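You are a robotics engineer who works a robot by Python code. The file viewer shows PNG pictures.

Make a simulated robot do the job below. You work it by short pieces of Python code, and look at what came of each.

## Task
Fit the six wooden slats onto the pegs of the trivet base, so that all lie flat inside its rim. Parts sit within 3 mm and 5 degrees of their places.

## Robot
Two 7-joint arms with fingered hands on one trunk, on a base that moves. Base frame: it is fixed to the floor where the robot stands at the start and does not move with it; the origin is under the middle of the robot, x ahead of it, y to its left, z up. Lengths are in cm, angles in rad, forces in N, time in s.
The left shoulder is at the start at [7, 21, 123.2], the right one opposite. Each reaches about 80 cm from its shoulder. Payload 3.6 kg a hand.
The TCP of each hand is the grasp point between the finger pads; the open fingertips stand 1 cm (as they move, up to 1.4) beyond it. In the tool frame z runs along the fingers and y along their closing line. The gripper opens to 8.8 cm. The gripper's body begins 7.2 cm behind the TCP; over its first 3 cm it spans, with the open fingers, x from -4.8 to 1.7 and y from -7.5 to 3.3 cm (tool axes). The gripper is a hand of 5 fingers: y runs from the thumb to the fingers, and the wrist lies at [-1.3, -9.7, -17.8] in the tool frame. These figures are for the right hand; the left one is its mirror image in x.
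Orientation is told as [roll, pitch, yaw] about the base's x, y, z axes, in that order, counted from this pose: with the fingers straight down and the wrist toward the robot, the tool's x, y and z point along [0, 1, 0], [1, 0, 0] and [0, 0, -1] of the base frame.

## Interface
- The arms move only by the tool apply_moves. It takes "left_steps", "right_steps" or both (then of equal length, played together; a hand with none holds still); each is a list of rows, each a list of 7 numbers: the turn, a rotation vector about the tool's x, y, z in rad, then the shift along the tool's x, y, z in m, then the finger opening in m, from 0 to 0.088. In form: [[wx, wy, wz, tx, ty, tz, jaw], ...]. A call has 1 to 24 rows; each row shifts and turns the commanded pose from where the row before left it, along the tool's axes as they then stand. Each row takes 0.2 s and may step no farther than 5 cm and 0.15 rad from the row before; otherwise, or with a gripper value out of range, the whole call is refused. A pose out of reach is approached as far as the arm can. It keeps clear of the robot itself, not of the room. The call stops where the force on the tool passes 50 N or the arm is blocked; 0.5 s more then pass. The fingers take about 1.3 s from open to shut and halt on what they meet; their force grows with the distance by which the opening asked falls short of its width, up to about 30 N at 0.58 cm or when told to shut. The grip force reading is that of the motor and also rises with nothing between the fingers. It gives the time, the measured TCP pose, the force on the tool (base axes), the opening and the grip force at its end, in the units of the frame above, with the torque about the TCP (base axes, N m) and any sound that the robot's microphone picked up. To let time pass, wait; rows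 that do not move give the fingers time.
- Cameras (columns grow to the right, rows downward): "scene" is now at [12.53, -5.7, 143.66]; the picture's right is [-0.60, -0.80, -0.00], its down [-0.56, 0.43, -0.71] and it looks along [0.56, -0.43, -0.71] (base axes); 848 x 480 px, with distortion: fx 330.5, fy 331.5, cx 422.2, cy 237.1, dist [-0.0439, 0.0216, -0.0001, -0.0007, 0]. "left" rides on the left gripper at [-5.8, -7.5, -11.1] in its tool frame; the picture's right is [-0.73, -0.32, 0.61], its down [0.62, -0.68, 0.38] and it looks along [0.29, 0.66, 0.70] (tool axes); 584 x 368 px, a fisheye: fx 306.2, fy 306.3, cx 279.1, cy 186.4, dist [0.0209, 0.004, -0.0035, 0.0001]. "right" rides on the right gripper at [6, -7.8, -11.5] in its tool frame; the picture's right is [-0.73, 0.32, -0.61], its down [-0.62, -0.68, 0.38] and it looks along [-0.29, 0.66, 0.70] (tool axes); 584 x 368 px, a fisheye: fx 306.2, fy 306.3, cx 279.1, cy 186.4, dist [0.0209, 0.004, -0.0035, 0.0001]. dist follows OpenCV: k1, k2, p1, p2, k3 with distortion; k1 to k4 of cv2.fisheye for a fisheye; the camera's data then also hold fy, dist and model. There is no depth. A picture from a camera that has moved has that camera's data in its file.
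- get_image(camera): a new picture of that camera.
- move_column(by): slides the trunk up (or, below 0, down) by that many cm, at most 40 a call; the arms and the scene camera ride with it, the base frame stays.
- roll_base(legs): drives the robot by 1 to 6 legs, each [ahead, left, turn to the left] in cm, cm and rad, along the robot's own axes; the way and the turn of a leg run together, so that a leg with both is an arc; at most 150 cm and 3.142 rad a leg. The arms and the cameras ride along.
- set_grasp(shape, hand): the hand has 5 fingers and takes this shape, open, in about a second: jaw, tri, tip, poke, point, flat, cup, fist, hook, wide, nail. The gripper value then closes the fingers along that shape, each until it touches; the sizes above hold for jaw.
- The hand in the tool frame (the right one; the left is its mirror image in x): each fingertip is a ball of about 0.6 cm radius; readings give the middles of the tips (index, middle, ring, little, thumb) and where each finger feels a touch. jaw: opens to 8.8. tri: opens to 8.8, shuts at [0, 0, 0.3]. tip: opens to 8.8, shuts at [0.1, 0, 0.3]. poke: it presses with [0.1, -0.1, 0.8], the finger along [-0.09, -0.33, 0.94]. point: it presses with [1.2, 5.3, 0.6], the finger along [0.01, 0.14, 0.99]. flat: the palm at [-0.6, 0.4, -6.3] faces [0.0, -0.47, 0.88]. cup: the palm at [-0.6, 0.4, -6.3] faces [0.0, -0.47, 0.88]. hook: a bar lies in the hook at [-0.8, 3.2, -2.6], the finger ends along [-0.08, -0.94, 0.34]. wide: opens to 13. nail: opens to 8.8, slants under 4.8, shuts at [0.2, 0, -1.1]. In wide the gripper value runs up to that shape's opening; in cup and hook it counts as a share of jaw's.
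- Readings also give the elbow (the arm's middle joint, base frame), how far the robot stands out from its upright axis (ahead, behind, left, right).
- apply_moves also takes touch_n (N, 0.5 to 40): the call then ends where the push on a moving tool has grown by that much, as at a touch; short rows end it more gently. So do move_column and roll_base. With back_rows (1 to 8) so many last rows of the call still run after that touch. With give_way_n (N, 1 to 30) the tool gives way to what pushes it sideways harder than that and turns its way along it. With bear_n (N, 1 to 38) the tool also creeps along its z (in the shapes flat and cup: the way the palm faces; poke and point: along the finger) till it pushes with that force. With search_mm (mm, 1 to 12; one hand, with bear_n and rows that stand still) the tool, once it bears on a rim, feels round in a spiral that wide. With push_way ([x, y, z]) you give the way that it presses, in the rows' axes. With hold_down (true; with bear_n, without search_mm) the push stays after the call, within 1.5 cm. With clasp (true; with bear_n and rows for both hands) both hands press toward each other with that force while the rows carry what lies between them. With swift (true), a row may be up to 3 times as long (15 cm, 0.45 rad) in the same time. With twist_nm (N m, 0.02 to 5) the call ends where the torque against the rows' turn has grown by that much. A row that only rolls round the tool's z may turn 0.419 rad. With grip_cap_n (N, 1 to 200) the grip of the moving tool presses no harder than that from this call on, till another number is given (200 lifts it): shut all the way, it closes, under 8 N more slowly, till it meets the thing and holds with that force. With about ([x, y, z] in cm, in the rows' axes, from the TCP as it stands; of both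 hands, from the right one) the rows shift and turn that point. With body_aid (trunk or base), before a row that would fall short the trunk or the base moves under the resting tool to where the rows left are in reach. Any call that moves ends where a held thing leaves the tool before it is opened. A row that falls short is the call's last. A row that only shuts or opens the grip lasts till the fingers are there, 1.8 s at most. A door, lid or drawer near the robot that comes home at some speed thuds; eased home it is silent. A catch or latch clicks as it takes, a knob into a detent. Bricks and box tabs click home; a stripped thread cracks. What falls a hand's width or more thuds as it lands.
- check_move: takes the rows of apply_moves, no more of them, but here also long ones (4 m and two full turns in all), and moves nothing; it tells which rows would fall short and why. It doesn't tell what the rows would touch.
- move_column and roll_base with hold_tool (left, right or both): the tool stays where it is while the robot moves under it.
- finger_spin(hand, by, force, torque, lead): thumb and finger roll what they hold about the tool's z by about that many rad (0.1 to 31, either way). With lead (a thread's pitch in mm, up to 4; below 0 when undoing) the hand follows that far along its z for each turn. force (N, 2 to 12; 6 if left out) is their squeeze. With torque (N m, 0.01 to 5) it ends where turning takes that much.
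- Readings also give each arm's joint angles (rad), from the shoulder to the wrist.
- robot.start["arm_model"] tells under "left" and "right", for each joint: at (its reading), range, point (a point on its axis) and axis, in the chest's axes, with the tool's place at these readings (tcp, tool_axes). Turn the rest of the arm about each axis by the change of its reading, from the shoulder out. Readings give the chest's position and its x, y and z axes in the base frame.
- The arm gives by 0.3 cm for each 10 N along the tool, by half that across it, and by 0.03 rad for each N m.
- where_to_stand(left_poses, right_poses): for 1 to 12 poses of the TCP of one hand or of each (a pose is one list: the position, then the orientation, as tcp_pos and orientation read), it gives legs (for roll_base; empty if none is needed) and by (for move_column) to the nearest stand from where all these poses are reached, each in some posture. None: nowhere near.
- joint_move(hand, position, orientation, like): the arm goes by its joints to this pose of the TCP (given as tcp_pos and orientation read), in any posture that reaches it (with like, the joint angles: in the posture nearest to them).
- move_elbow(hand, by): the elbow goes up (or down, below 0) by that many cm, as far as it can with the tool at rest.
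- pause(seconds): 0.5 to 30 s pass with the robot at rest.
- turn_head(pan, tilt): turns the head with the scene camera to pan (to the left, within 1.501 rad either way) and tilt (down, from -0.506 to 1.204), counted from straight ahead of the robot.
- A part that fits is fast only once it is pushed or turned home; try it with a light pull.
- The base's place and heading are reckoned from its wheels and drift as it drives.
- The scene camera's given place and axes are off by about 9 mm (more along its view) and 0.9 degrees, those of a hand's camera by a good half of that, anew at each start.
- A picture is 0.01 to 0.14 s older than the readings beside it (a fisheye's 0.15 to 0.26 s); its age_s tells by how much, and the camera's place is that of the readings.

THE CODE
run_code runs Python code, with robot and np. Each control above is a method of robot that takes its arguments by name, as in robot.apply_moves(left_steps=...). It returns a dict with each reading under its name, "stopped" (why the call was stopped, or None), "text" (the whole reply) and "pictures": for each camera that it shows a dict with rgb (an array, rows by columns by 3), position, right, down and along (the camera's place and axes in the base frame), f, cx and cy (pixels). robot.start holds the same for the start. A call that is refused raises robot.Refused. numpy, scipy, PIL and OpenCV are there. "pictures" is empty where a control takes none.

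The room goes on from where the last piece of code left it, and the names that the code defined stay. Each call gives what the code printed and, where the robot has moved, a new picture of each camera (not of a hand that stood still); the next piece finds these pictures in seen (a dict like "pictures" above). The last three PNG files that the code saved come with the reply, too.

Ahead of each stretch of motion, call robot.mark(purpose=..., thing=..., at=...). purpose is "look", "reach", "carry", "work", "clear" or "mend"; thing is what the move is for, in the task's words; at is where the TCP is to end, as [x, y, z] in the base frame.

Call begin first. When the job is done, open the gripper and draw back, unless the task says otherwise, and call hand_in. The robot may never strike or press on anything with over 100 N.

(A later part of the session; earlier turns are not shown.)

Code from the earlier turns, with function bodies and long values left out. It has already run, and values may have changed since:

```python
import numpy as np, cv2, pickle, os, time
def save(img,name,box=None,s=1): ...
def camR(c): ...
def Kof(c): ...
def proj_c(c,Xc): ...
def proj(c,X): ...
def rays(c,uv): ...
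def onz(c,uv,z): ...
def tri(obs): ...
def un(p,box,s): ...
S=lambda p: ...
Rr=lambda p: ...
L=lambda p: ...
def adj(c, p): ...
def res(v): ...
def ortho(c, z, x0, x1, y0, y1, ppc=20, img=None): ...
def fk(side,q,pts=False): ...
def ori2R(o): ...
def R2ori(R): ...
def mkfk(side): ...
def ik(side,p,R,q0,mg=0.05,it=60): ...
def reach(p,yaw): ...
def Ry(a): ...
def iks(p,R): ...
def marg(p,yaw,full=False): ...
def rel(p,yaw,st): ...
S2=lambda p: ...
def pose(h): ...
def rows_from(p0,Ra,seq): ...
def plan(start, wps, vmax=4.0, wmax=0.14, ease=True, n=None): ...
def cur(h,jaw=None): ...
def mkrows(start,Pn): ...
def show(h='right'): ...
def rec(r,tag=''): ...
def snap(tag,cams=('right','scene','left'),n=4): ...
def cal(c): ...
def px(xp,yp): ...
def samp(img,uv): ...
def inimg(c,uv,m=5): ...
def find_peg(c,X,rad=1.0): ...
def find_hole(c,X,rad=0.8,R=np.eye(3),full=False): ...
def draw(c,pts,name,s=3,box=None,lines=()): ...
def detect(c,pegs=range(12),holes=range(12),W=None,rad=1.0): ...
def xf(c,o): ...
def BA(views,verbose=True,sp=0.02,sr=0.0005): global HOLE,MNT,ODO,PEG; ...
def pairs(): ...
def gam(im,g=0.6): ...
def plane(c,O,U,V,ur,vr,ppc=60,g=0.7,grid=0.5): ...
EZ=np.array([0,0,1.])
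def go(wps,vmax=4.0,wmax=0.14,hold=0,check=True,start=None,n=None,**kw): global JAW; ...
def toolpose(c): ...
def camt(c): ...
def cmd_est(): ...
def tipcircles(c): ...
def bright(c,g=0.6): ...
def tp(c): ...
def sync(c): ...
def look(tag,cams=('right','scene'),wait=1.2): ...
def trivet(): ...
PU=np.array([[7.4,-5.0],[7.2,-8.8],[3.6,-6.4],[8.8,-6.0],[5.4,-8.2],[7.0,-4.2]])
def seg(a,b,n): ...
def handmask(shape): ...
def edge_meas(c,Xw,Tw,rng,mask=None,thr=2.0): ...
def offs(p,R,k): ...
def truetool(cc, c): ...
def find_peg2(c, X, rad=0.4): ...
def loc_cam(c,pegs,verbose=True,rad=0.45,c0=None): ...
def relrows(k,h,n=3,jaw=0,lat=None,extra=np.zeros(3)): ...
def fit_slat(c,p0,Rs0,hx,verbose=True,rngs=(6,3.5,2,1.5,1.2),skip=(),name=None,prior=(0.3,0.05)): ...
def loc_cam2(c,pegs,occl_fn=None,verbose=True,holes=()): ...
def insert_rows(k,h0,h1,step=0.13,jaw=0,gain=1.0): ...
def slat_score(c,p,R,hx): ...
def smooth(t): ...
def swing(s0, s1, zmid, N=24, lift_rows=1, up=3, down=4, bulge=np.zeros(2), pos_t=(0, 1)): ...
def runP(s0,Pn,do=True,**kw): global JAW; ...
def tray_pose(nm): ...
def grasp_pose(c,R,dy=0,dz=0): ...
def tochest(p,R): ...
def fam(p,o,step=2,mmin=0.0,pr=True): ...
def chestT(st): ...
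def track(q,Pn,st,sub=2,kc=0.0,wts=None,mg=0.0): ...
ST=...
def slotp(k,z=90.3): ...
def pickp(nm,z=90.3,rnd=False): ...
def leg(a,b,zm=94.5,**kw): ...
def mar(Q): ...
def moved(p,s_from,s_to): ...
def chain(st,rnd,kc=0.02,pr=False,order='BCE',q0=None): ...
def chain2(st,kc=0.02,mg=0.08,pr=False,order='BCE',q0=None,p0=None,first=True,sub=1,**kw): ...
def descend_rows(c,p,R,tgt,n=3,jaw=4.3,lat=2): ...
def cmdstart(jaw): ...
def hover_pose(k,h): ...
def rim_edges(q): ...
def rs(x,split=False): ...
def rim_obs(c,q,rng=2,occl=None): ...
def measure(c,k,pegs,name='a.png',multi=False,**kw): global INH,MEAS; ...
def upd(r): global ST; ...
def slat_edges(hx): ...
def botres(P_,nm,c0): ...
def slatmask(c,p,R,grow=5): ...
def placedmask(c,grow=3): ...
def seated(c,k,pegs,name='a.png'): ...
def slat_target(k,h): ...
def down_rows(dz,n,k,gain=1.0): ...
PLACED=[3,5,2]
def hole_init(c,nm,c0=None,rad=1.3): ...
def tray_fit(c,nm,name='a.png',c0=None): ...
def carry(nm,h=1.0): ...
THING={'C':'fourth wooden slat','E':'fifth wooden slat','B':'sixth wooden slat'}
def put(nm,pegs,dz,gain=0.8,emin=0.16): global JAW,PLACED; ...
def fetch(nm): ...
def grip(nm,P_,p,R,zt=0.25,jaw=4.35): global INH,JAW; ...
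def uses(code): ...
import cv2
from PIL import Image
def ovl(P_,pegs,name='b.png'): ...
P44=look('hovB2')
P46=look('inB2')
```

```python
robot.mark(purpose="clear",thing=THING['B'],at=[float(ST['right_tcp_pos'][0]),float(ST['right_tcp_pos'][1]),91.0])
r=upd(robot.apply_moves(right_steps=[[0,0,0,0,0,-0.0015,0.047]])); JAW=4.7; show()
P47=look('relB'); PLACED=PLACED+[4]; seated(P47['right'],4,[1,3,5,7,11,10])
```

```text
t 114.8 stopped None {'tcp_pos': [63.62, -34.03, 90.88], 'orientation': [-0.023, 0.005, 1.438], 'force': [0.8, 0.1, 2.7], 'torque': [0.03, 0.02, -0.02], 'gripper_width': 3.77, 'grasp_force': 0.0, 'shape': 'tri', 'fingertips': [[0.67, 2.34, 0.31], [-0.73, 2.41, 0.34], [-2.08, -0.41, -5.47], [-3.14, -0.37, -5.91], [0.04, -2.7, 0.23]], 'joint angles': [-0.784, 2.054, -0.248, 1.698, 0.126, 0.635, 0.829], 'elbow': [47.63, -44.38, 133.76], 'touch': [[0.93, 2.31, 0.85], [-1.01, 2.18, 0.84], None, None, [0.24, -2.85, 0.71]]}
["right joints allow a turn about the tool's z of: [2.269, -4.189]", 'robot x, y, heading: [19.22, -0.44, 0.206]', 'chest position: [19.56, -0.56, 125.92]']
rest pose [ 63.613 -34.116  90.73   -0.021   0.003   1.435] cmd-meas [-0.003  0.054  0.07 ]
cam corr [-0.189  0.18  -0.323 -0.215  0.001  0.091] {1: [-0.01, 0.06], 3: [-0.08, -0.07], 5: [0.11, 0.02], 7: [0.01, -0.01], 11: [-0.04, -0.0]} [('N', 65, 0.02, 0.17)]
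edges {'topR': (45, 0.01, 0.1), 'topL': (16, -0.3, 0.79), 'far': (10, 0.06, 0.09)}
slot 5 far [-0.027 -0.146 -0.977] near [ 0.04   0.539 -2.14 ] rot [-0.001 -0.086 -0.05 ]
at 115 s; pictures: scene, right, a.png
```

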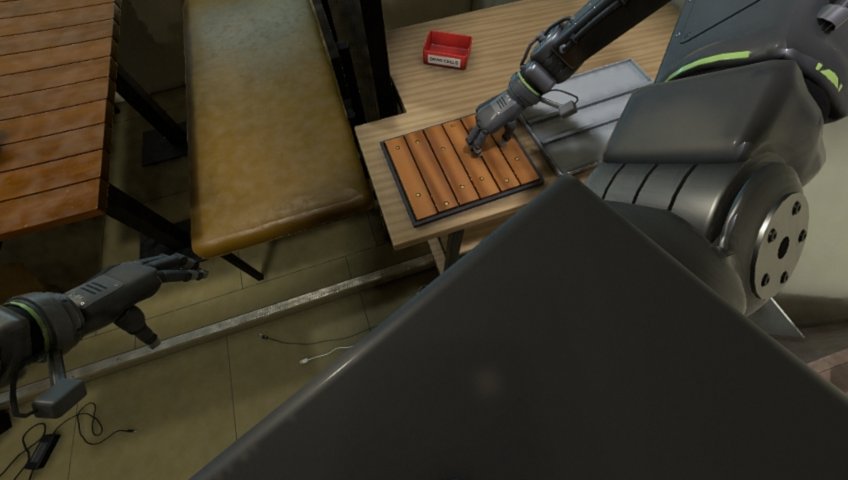

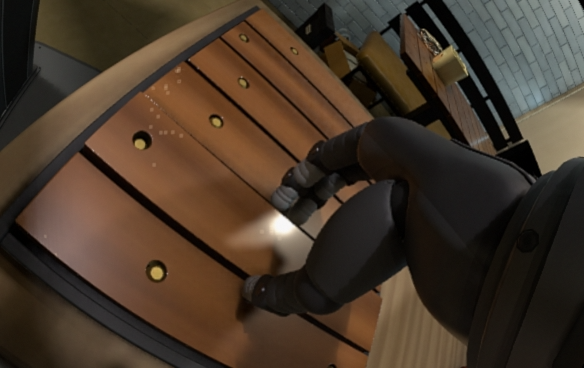

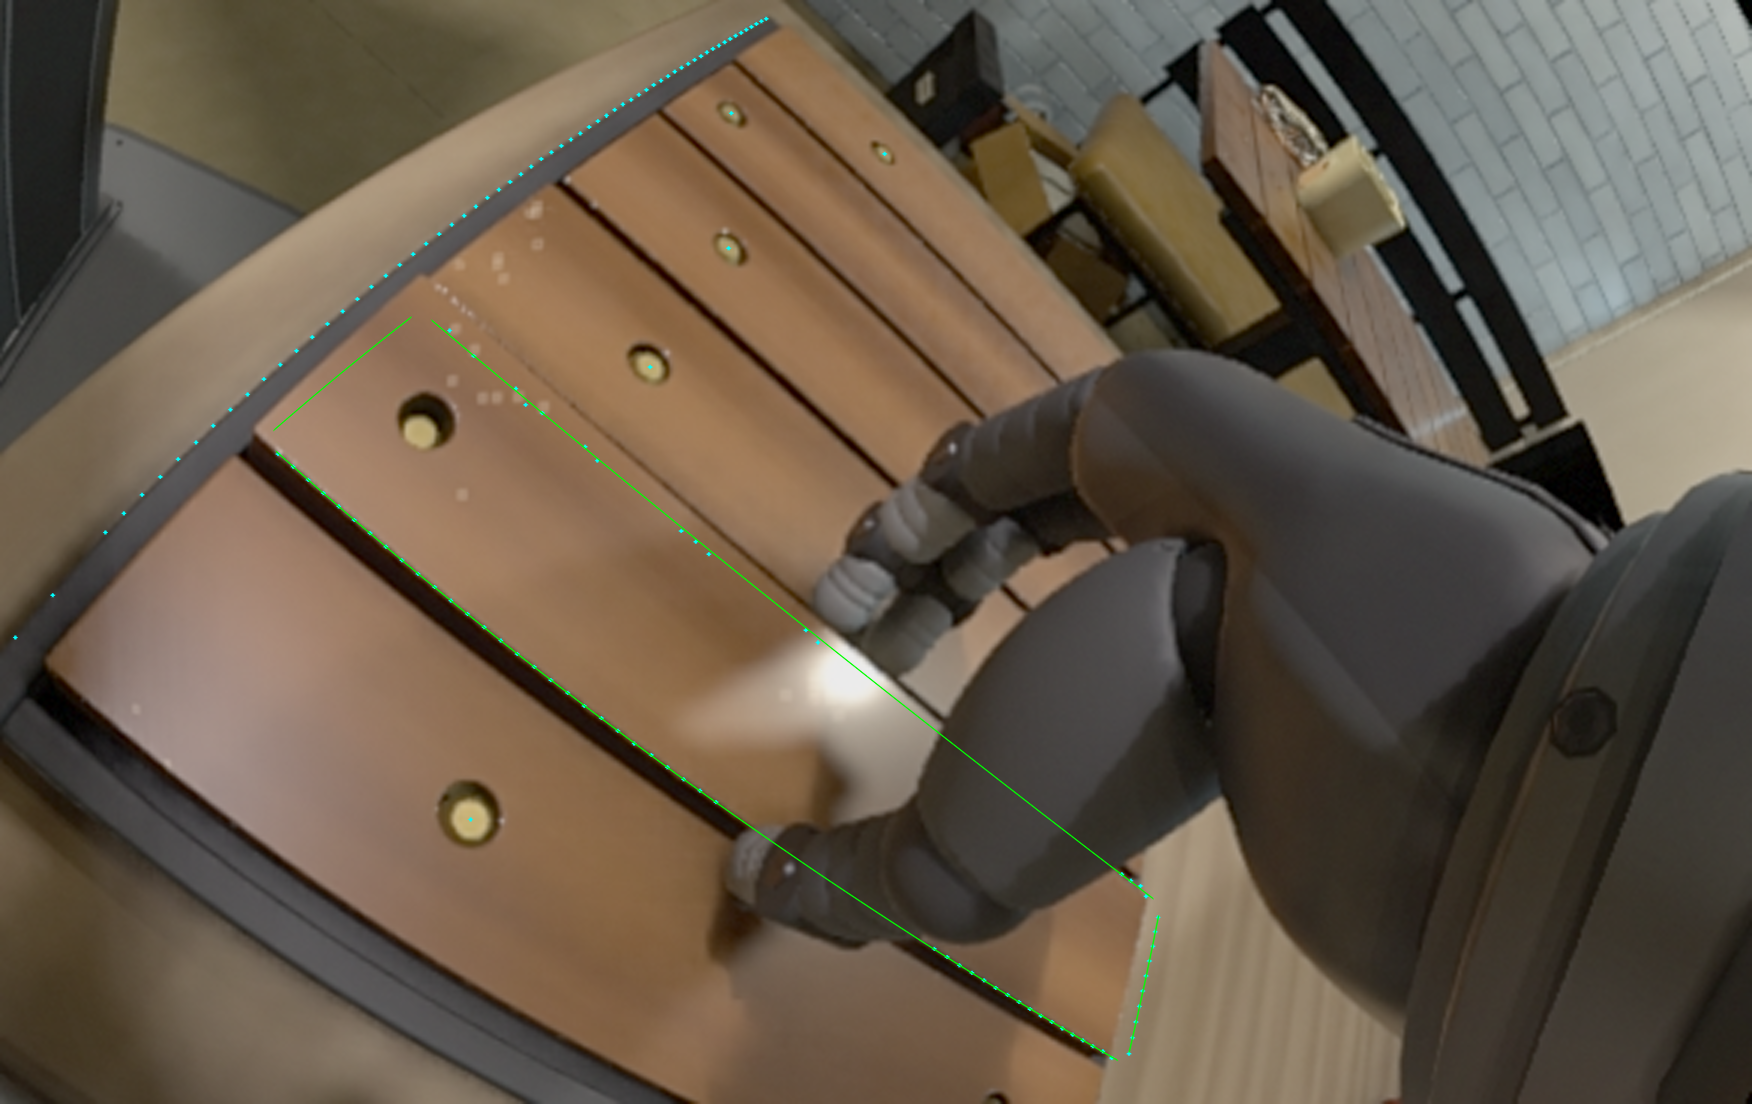

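```python
P48=look('relB2'); c_=P48['right']; c_['placed']=[3,5,2,1,0]
cc=loc_cam2(c_,[1,3,5,7,11])
for h0 in (-1.27,-1.0,-0.8):
    ps,Rs=slat_target(4,h0)
    p,R=fit_slat(cc,ps,Rs,PU[4],name='a.png' if h0==-1.0 else None,skip=('botR','hfar','vnear','vfar','topL'),rngs=(4,3,2,1.5),prior=(0.3,0.02)); o,rv=offs(p,R,4); print(h0,o,rv)
cc=ovl(P48,[1,3,5,7,11])
```

```text
rest pose [ 63.613 -34.116  90.73   -0.021   0.003   1.435] cmd-meas [-0.003  0.054  0.07 ]
cam corr [-0.148  0.249 -0.272 -0.042 -0.215  0.354] {1: [-0.01, -0.02], 3: [-0.24, 0.01], 5: [0.09, -0.07], 7: [0.01, -0.13], 11: [-0.02, 0.07]} [('N', 65, 0.05, 0.24), ('F', 8, -0.65, 0.81)]
edges {'topR': (43, 0.02, 0.08), 'far': (4, 0.55, 0.99), 'hnear': (21, 0.16, 0.66)}
-1.27 [[-1.955 -1.472  2.652]
 [ 0.207  1.841 -3.919]] [ 0.198 -0.535 -0.204]
edges {'topR': (45, 0.02, 0.09), 'near': (16, -0.05, 0.17), 'far': (10, -0.18, 0.31), 'hnear': (28, -0.13, 0.48)}
-1.0 [[ 0.019 -0.089 -0.855]
 [ 0.02   0.024 -0.746]] [ 0.068  0.008 -0.009]
edges {'topR': (45, 0.02, 0.09), 'near': (16, -0.05, 0.17), 'far': (10, -0.19, 0.32), 'hnear': (28, -0.13, 0.47)}
-0.8 [[ 0.019 -0.09  -0.855]
 [ 0.02   0.022 -0.744]] [ 0.068  0.008 -0.008]
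cam corr [-0.187  0.178 -0.325 -0.222 -0.004  0.089] {1: [-0.01, 0.04], 3: [-0.07, -0.07], 5: [0.12, 0.01], 7: [0.0, 0.0], 11: [-0.03, -0.0]} [('N', 65, 0.02, 0.24)]
at 115 s; pictures: scene, a.png, b.png
```

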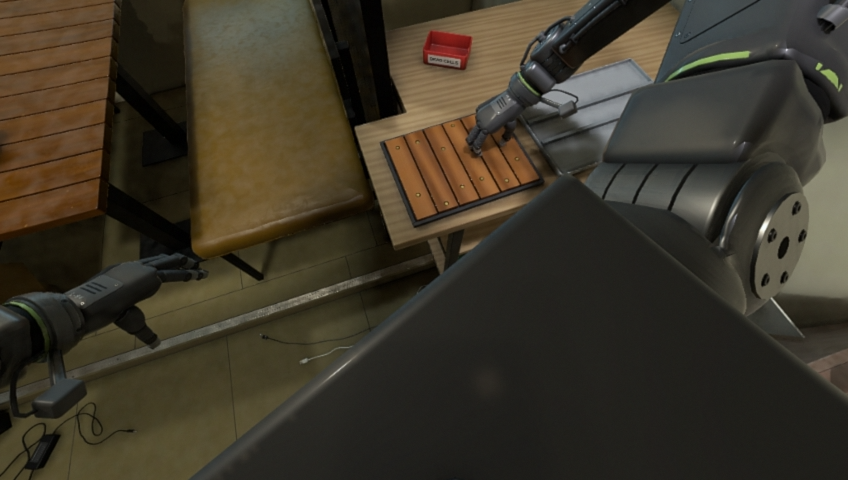

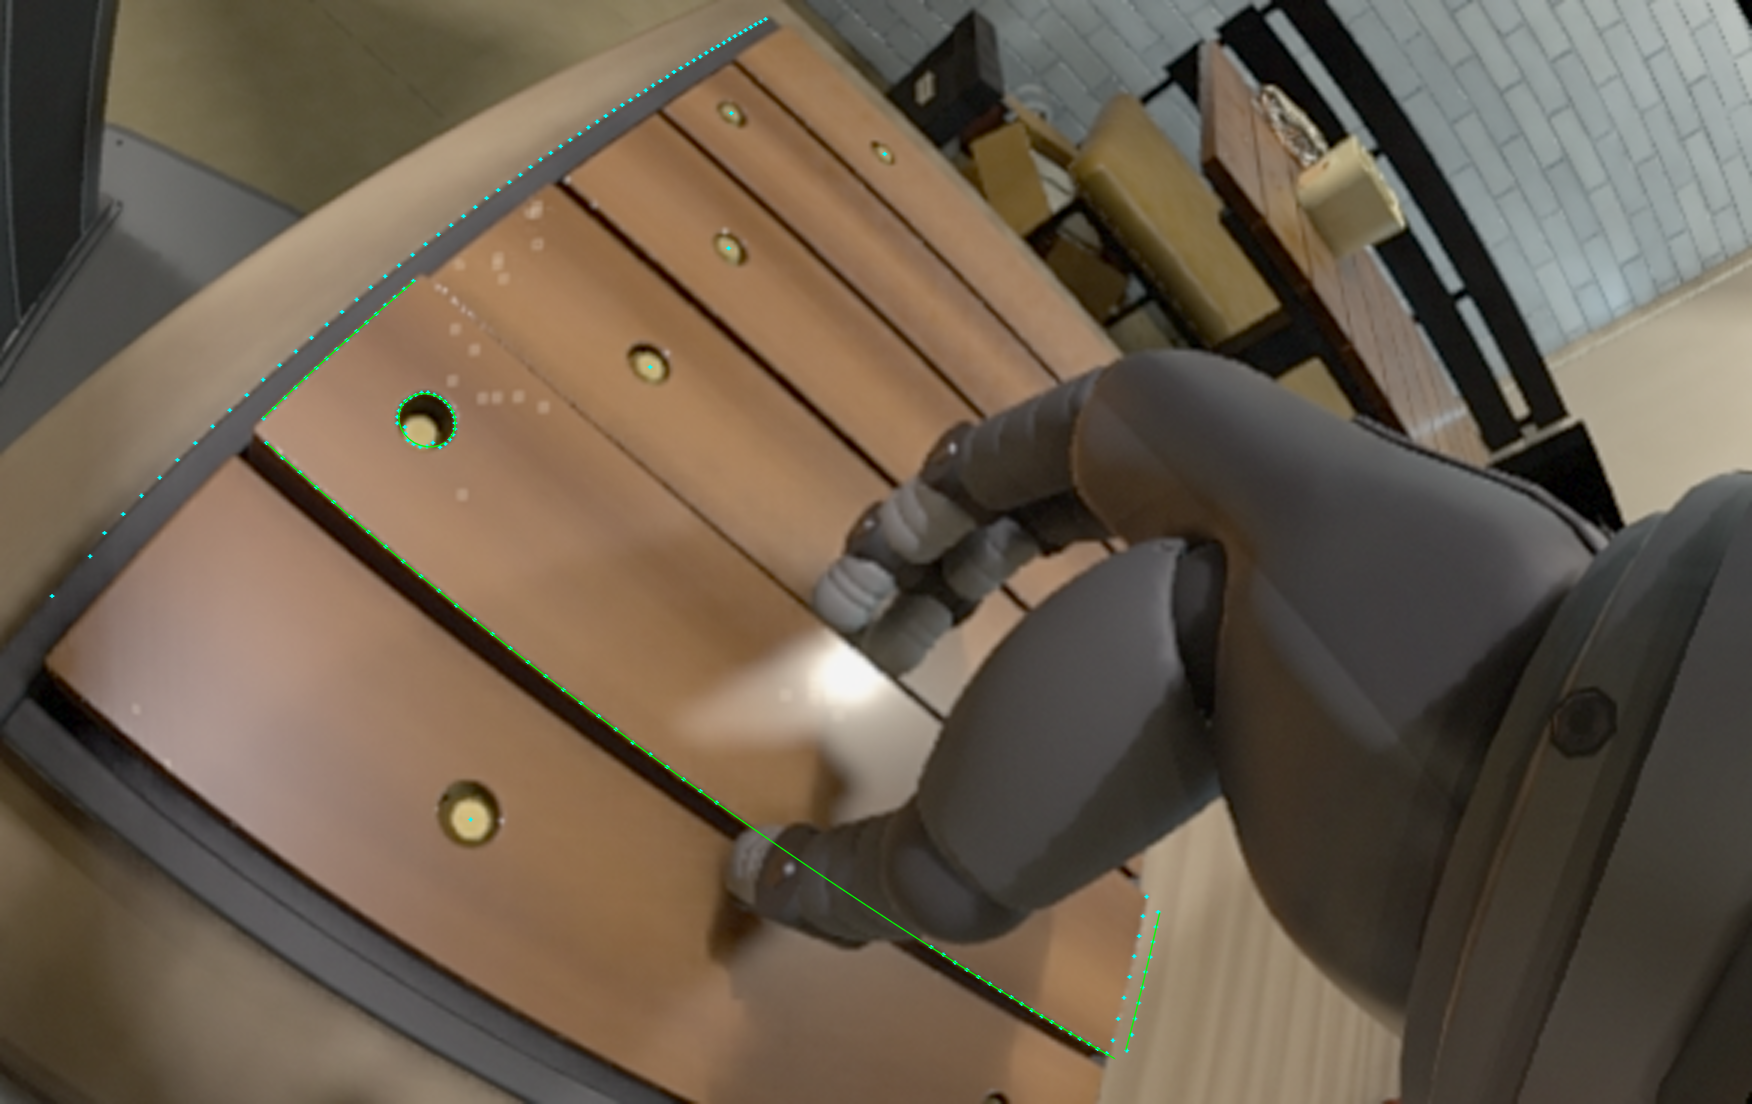

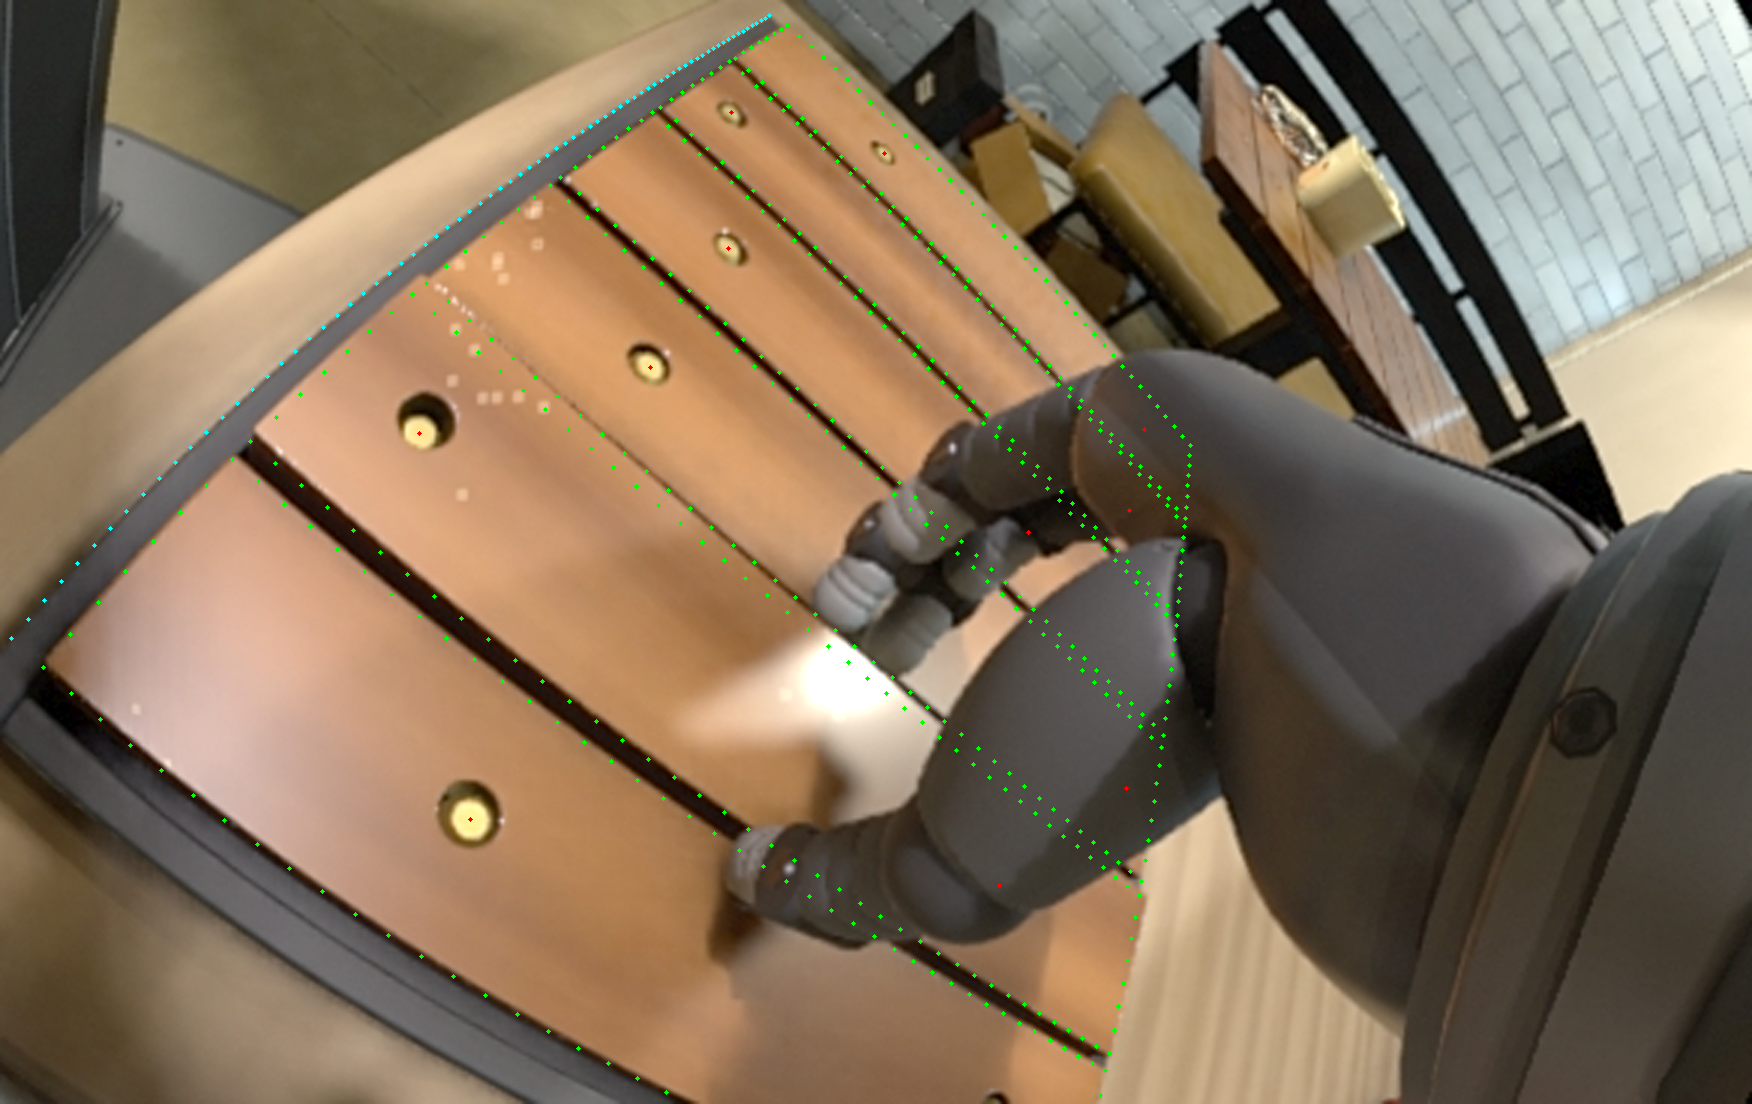

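```python
pt,Rt=toolpose(P48['right'])
robot.mark(purpose="clear",thing=THING['B'],at=[float(pt[0]),float(pt[1]),float(pt[2]+2.0)])
rows=rows_from(pt,Rt,[(pt+EZ*z_,Rt,4.7) for z_ in (0.5,1.3,2.0)])
print(np.round(rows,4))
r=upd(robot.apply_moves(right_steps=rows)); show()
P49=look('upB')
cc=ovl(P49,[1,3,5,7,9,11,10])
```

```text
[[ 0.     0.     0.    -0.    -0.    -0.005  0.047]
 [ 0.     0.     0.    -0.    -0.    -0.008  0.047]
 [ 0.     0.     0.    -0.    -0.    -0.007  0.047]]
t 116.0 stopped None {'tcp_pos': [63.65, -34.0, 92.8], 'orientation': [-0.023, 0.007, 1.436], 'force': [0.1, 0.4, -0.1], 'torque': [0.0, -0.01, -0.03], 'gripper_width': 4.75, 'grasp_force': 0.0, 'shape': 'tri', 'fingertips': [[0.87, 2.93, 0.31], [-0.73, 3.05, 0.34], [-2.12, -0.62, -4.6], [-3.04, -0.65, -5.15], [-0.02, -3.11, 0.23]], 'joint angles': [-0.688, 2.086, -0.323, 1.735, 0.131, 0.648, 0.846], 'elbow': [46.9, -44.17, 135.17]}
["right joints allow a turn about the tool's z of: [2.269, -4.189]", 'robot x, y, heading: [19.22, -0.44, 0.206]', 'chest position: [19.58, -0.55, 125.92]']
rest pose [ 63.606 -34.073  92.732  -0.021   0.004   1.435] cmd-meas [0.008 0.001 0.095]
cam corr [-0.411  0.318 -0.081 -0.203  0.008  0.052] {1: [-0.13, -0.09], 3: [-0.02, -0.07], 5: [0.16, 0.07], 7: [0.07, 0.05], 9: [-0.08, 0.02], 11: [-0.0, -0.04]} [('N', 51, 0.06, 0.27)]
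at 116 s; pictures: scene, right, b.png
```

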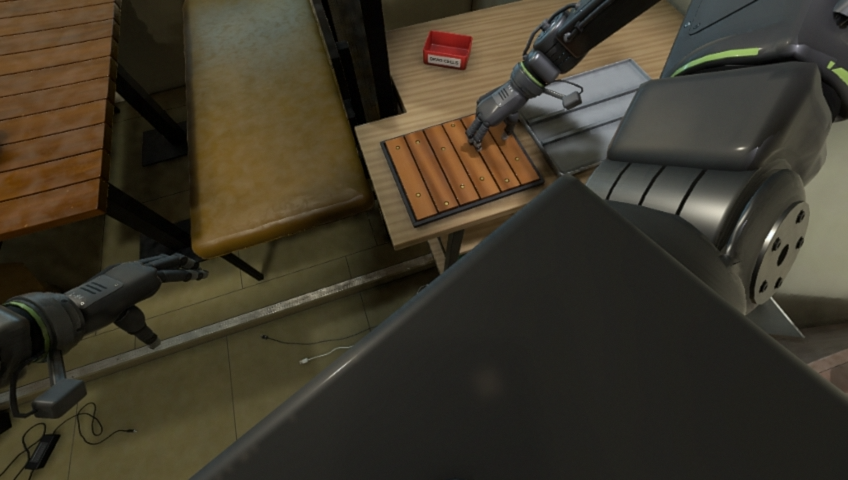

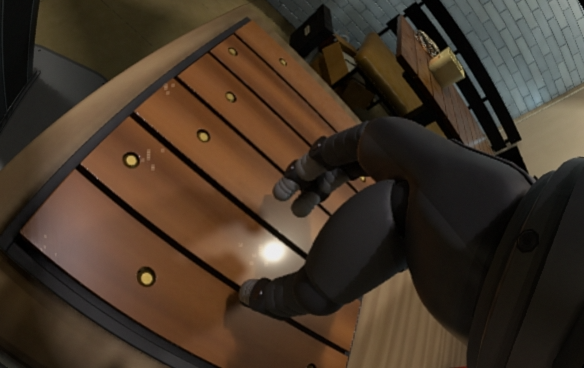

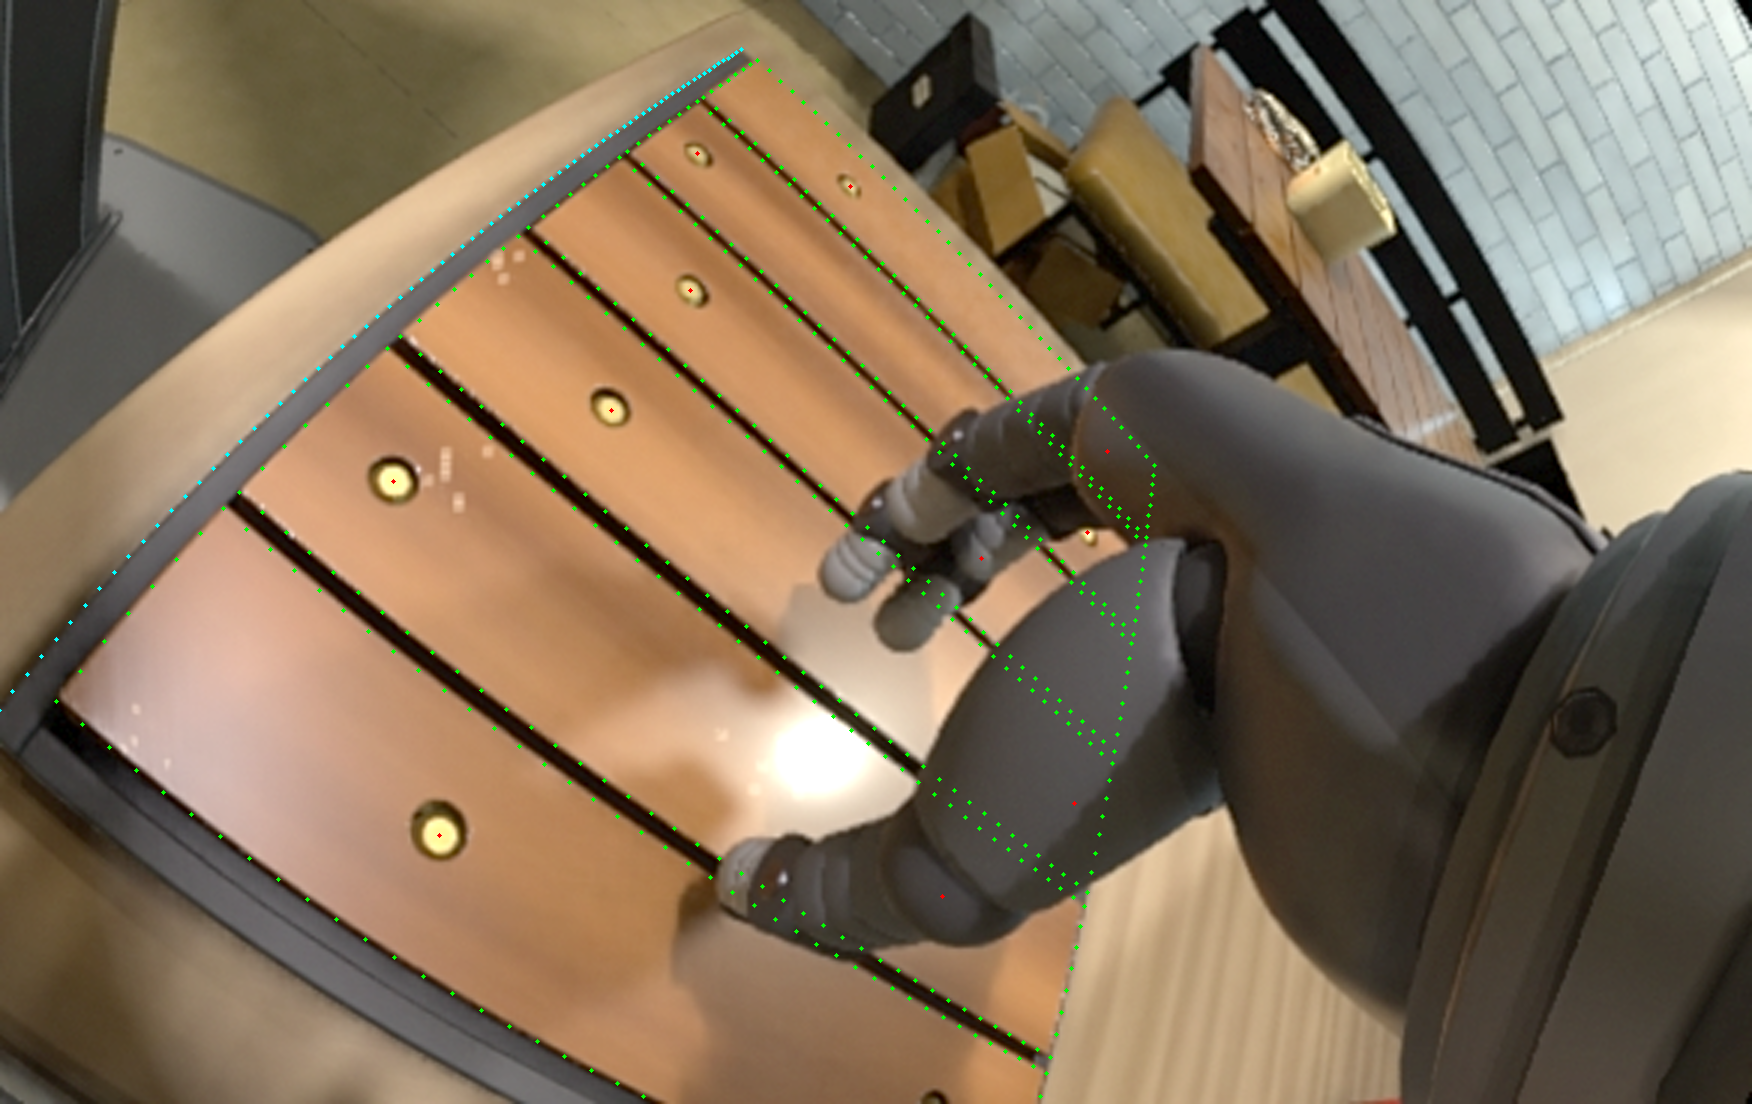

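```python
robot.mark(purpose="clear",thing="trivet",at=[56.0,-42.0,106.0])
s0=cur('right',JAW)
tgt=np.array([56.0,-42.0,106.0,0,0,1.44,4.7])
a_=smooth(np.arange(1,9)/8); Pn=s0+a_[:,None]*(tgt-s0); Pn[:,:2]=s0[:2]+(a_**1.6)[:,None]*(tgt[:2]-s0[:2])
r=runP(s0,Pn)
if r:
    P50=look('final'); cc=ovl(P50,[1,3,5,7,9,11,0,2,4,6,8,10])
```

```text
8 rows [0.004 0.034] ok
target [ 56.   -42.   106.     0.     0.     1.44   4.7 ]
t 118.1 stopped None {'tcp_pos': [56.0, -41.83, 106.01], 'orientation': [0.005, -0.004, 1.438], 'force': [-0.3, 0.2, 0.2], 'torque': [-0.01, -0.03, 0.0], 'gripper_width': 4.75, 'grasp_force': 0.0, 'shape': 'tri', 'fingertips': [[0.87, 2.93, 0.31], [-0.73, 3.05, 0.34], [-2.12, -0.62, -4.6], [-3.04, -0.65, -5.15], [-0.02, -3.11, 0.23]], 'joint angles': [-0.11, 2.351, -0.953, 1.84, 0.175, 1.018, 0.73], 'elbow': [38.9, -41.95, 145.72]}
["right joints allow a turn about the tool's z of: [4.712, -6.283]", 'robot x, y, heading: [19.22, -0.44, 0.206]', 'chest position: [19.43, -0.56, 126.17]']
rest pose [ 55.865 -41.983 105.874   0.004  -0.004   1.439] cmd-meas [0.147 0.007 0.254]
cam corr [-0.132  0.091 -0.254 -0.292  0.098 -0.012] {1: [-0.22, -0.0], 3: [0.31, 0.17], 5: [0.13, -0.03], 7: [0.04, 0.05], 9: [-0.12, -0.0], 11: [-0.02, -0.19], 2: [0.05, -0.06]} [('R', 47, 0.05, 0.26)]
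at 118 s; pictures: scene, right, b.png
```

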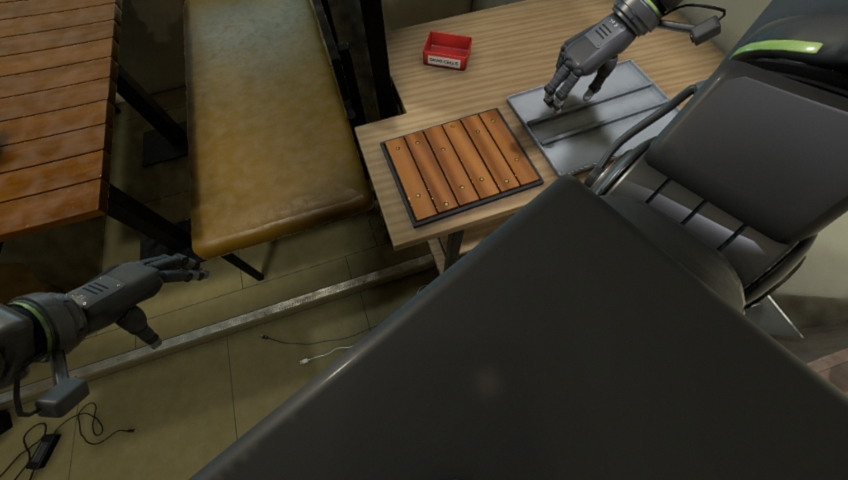

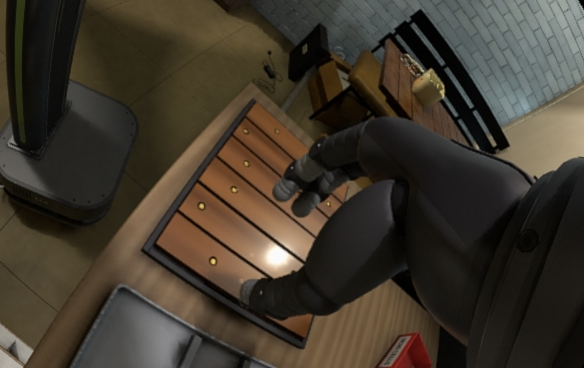

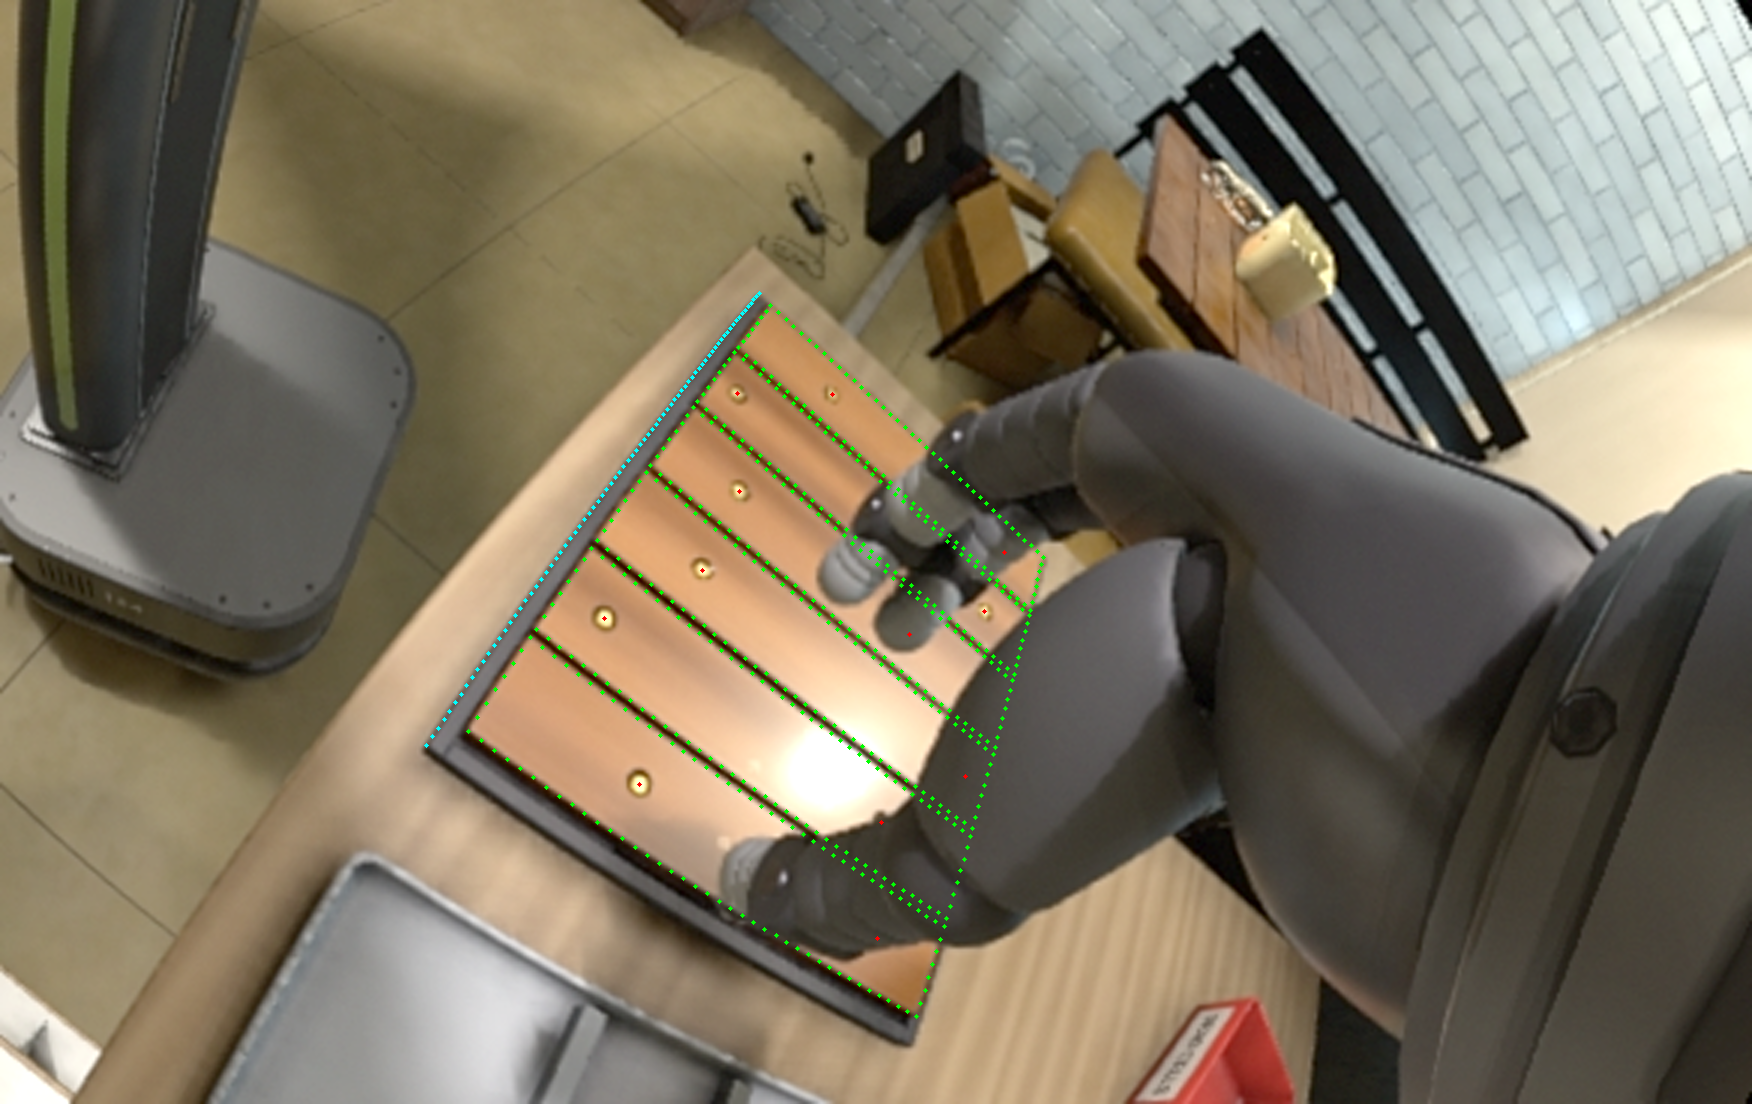

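```python
s_=P50['scene']; im=s_['f32'] if 'f32' in s_ else s_['rgb']
im=np.clip(np.asarray(im,float)[95:240,370:555]*1.3,0,255).astype(np.uint8)
Image.fromarray(cv2.resize(im,None,fx=7,fy=7,interpolation=cv2.INTER_CUBIC)).save('a.png')
c_=P49['right']; c_['placed']=list(PLACED); cc=loc_cam2(c_,[1,3,5,7,9,11])
ps,Rs=slat_target(4,-1.27); ROLL=0; ps,Rs=slat_target(4,-1.27)
p,R=fit_slat(cc,ps,Rs,PU[4],skip=('botR','hfar','hnear','vnear','vfar'),rngs=(1.5,1.5,1.2,1.2),prior=(0.1,0.01)); print(offs(p,R,4))
```

```text
cam corr [-0.413  0.319 -0.08  -0.202  0.012  0.051] {1: [-0.13, -0.09], 3: [-0.02, -0.07], 5: [0.16, 0.07], 7: [0.07, 0.05], 9: [-0.08, 0.01], 11: [-0.01, -0.03]} [('N', 67, 0.04, 0.24)]
edges {'topR': (49, 0.01, 0.19), 'topL': (40, 0.01, 0.06), 'near': (16, -0.01, 0.07), 'far': (10, -0.05, 0.23)}
(array([[ 0.02 , -0.029, -1.245],
       [ 0.02 , -0.034, -1.217]]), array([-0.01 ,  0.002,  0.   ]))
at 118 s; pictures: a.png
```

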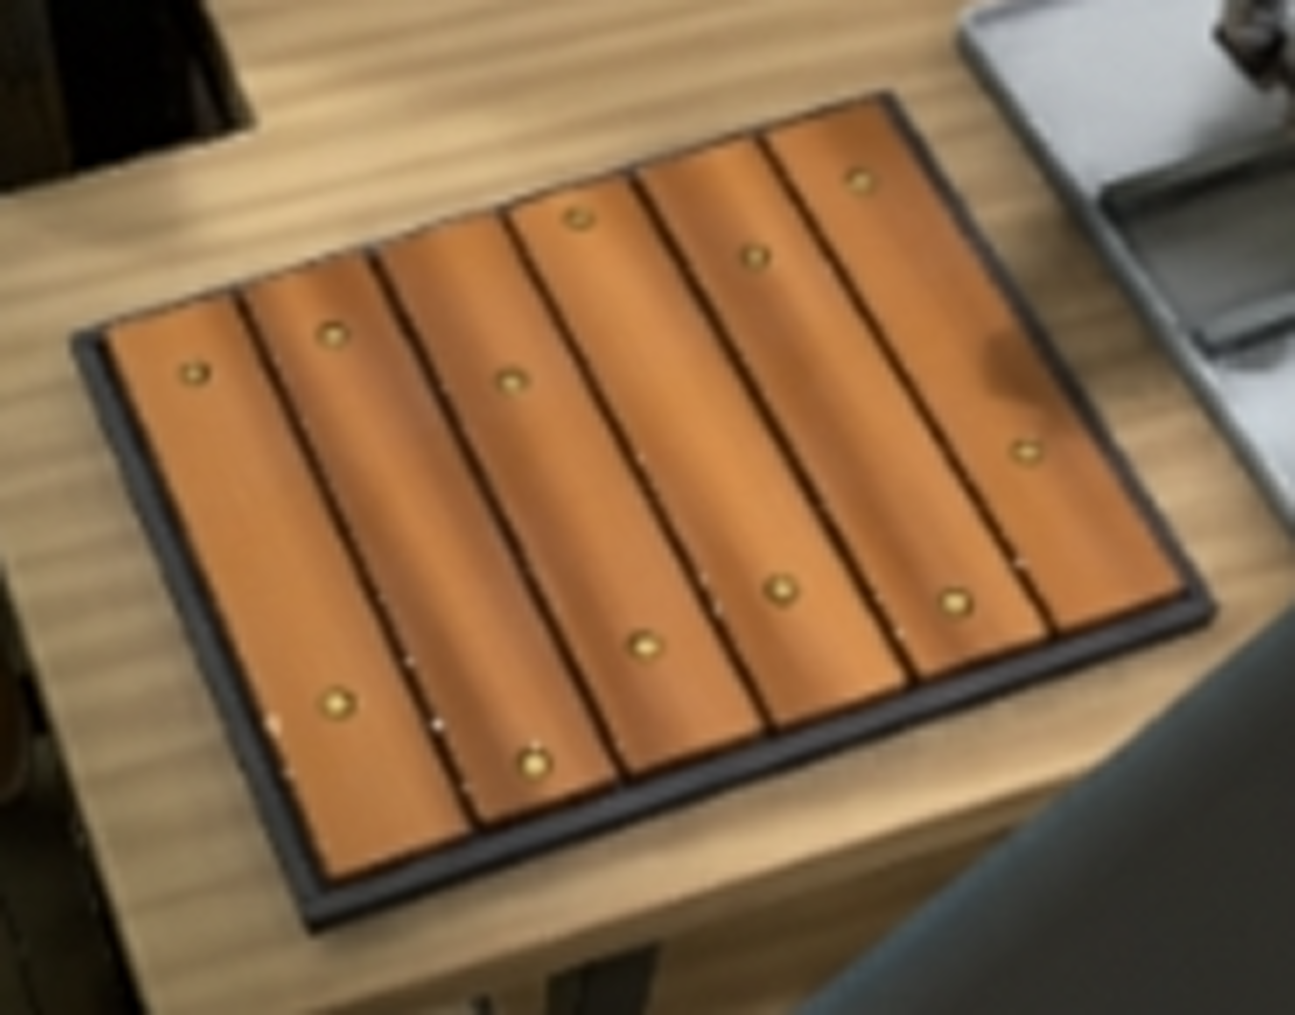

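Request:
hand_in()

```text
Handed in.
```

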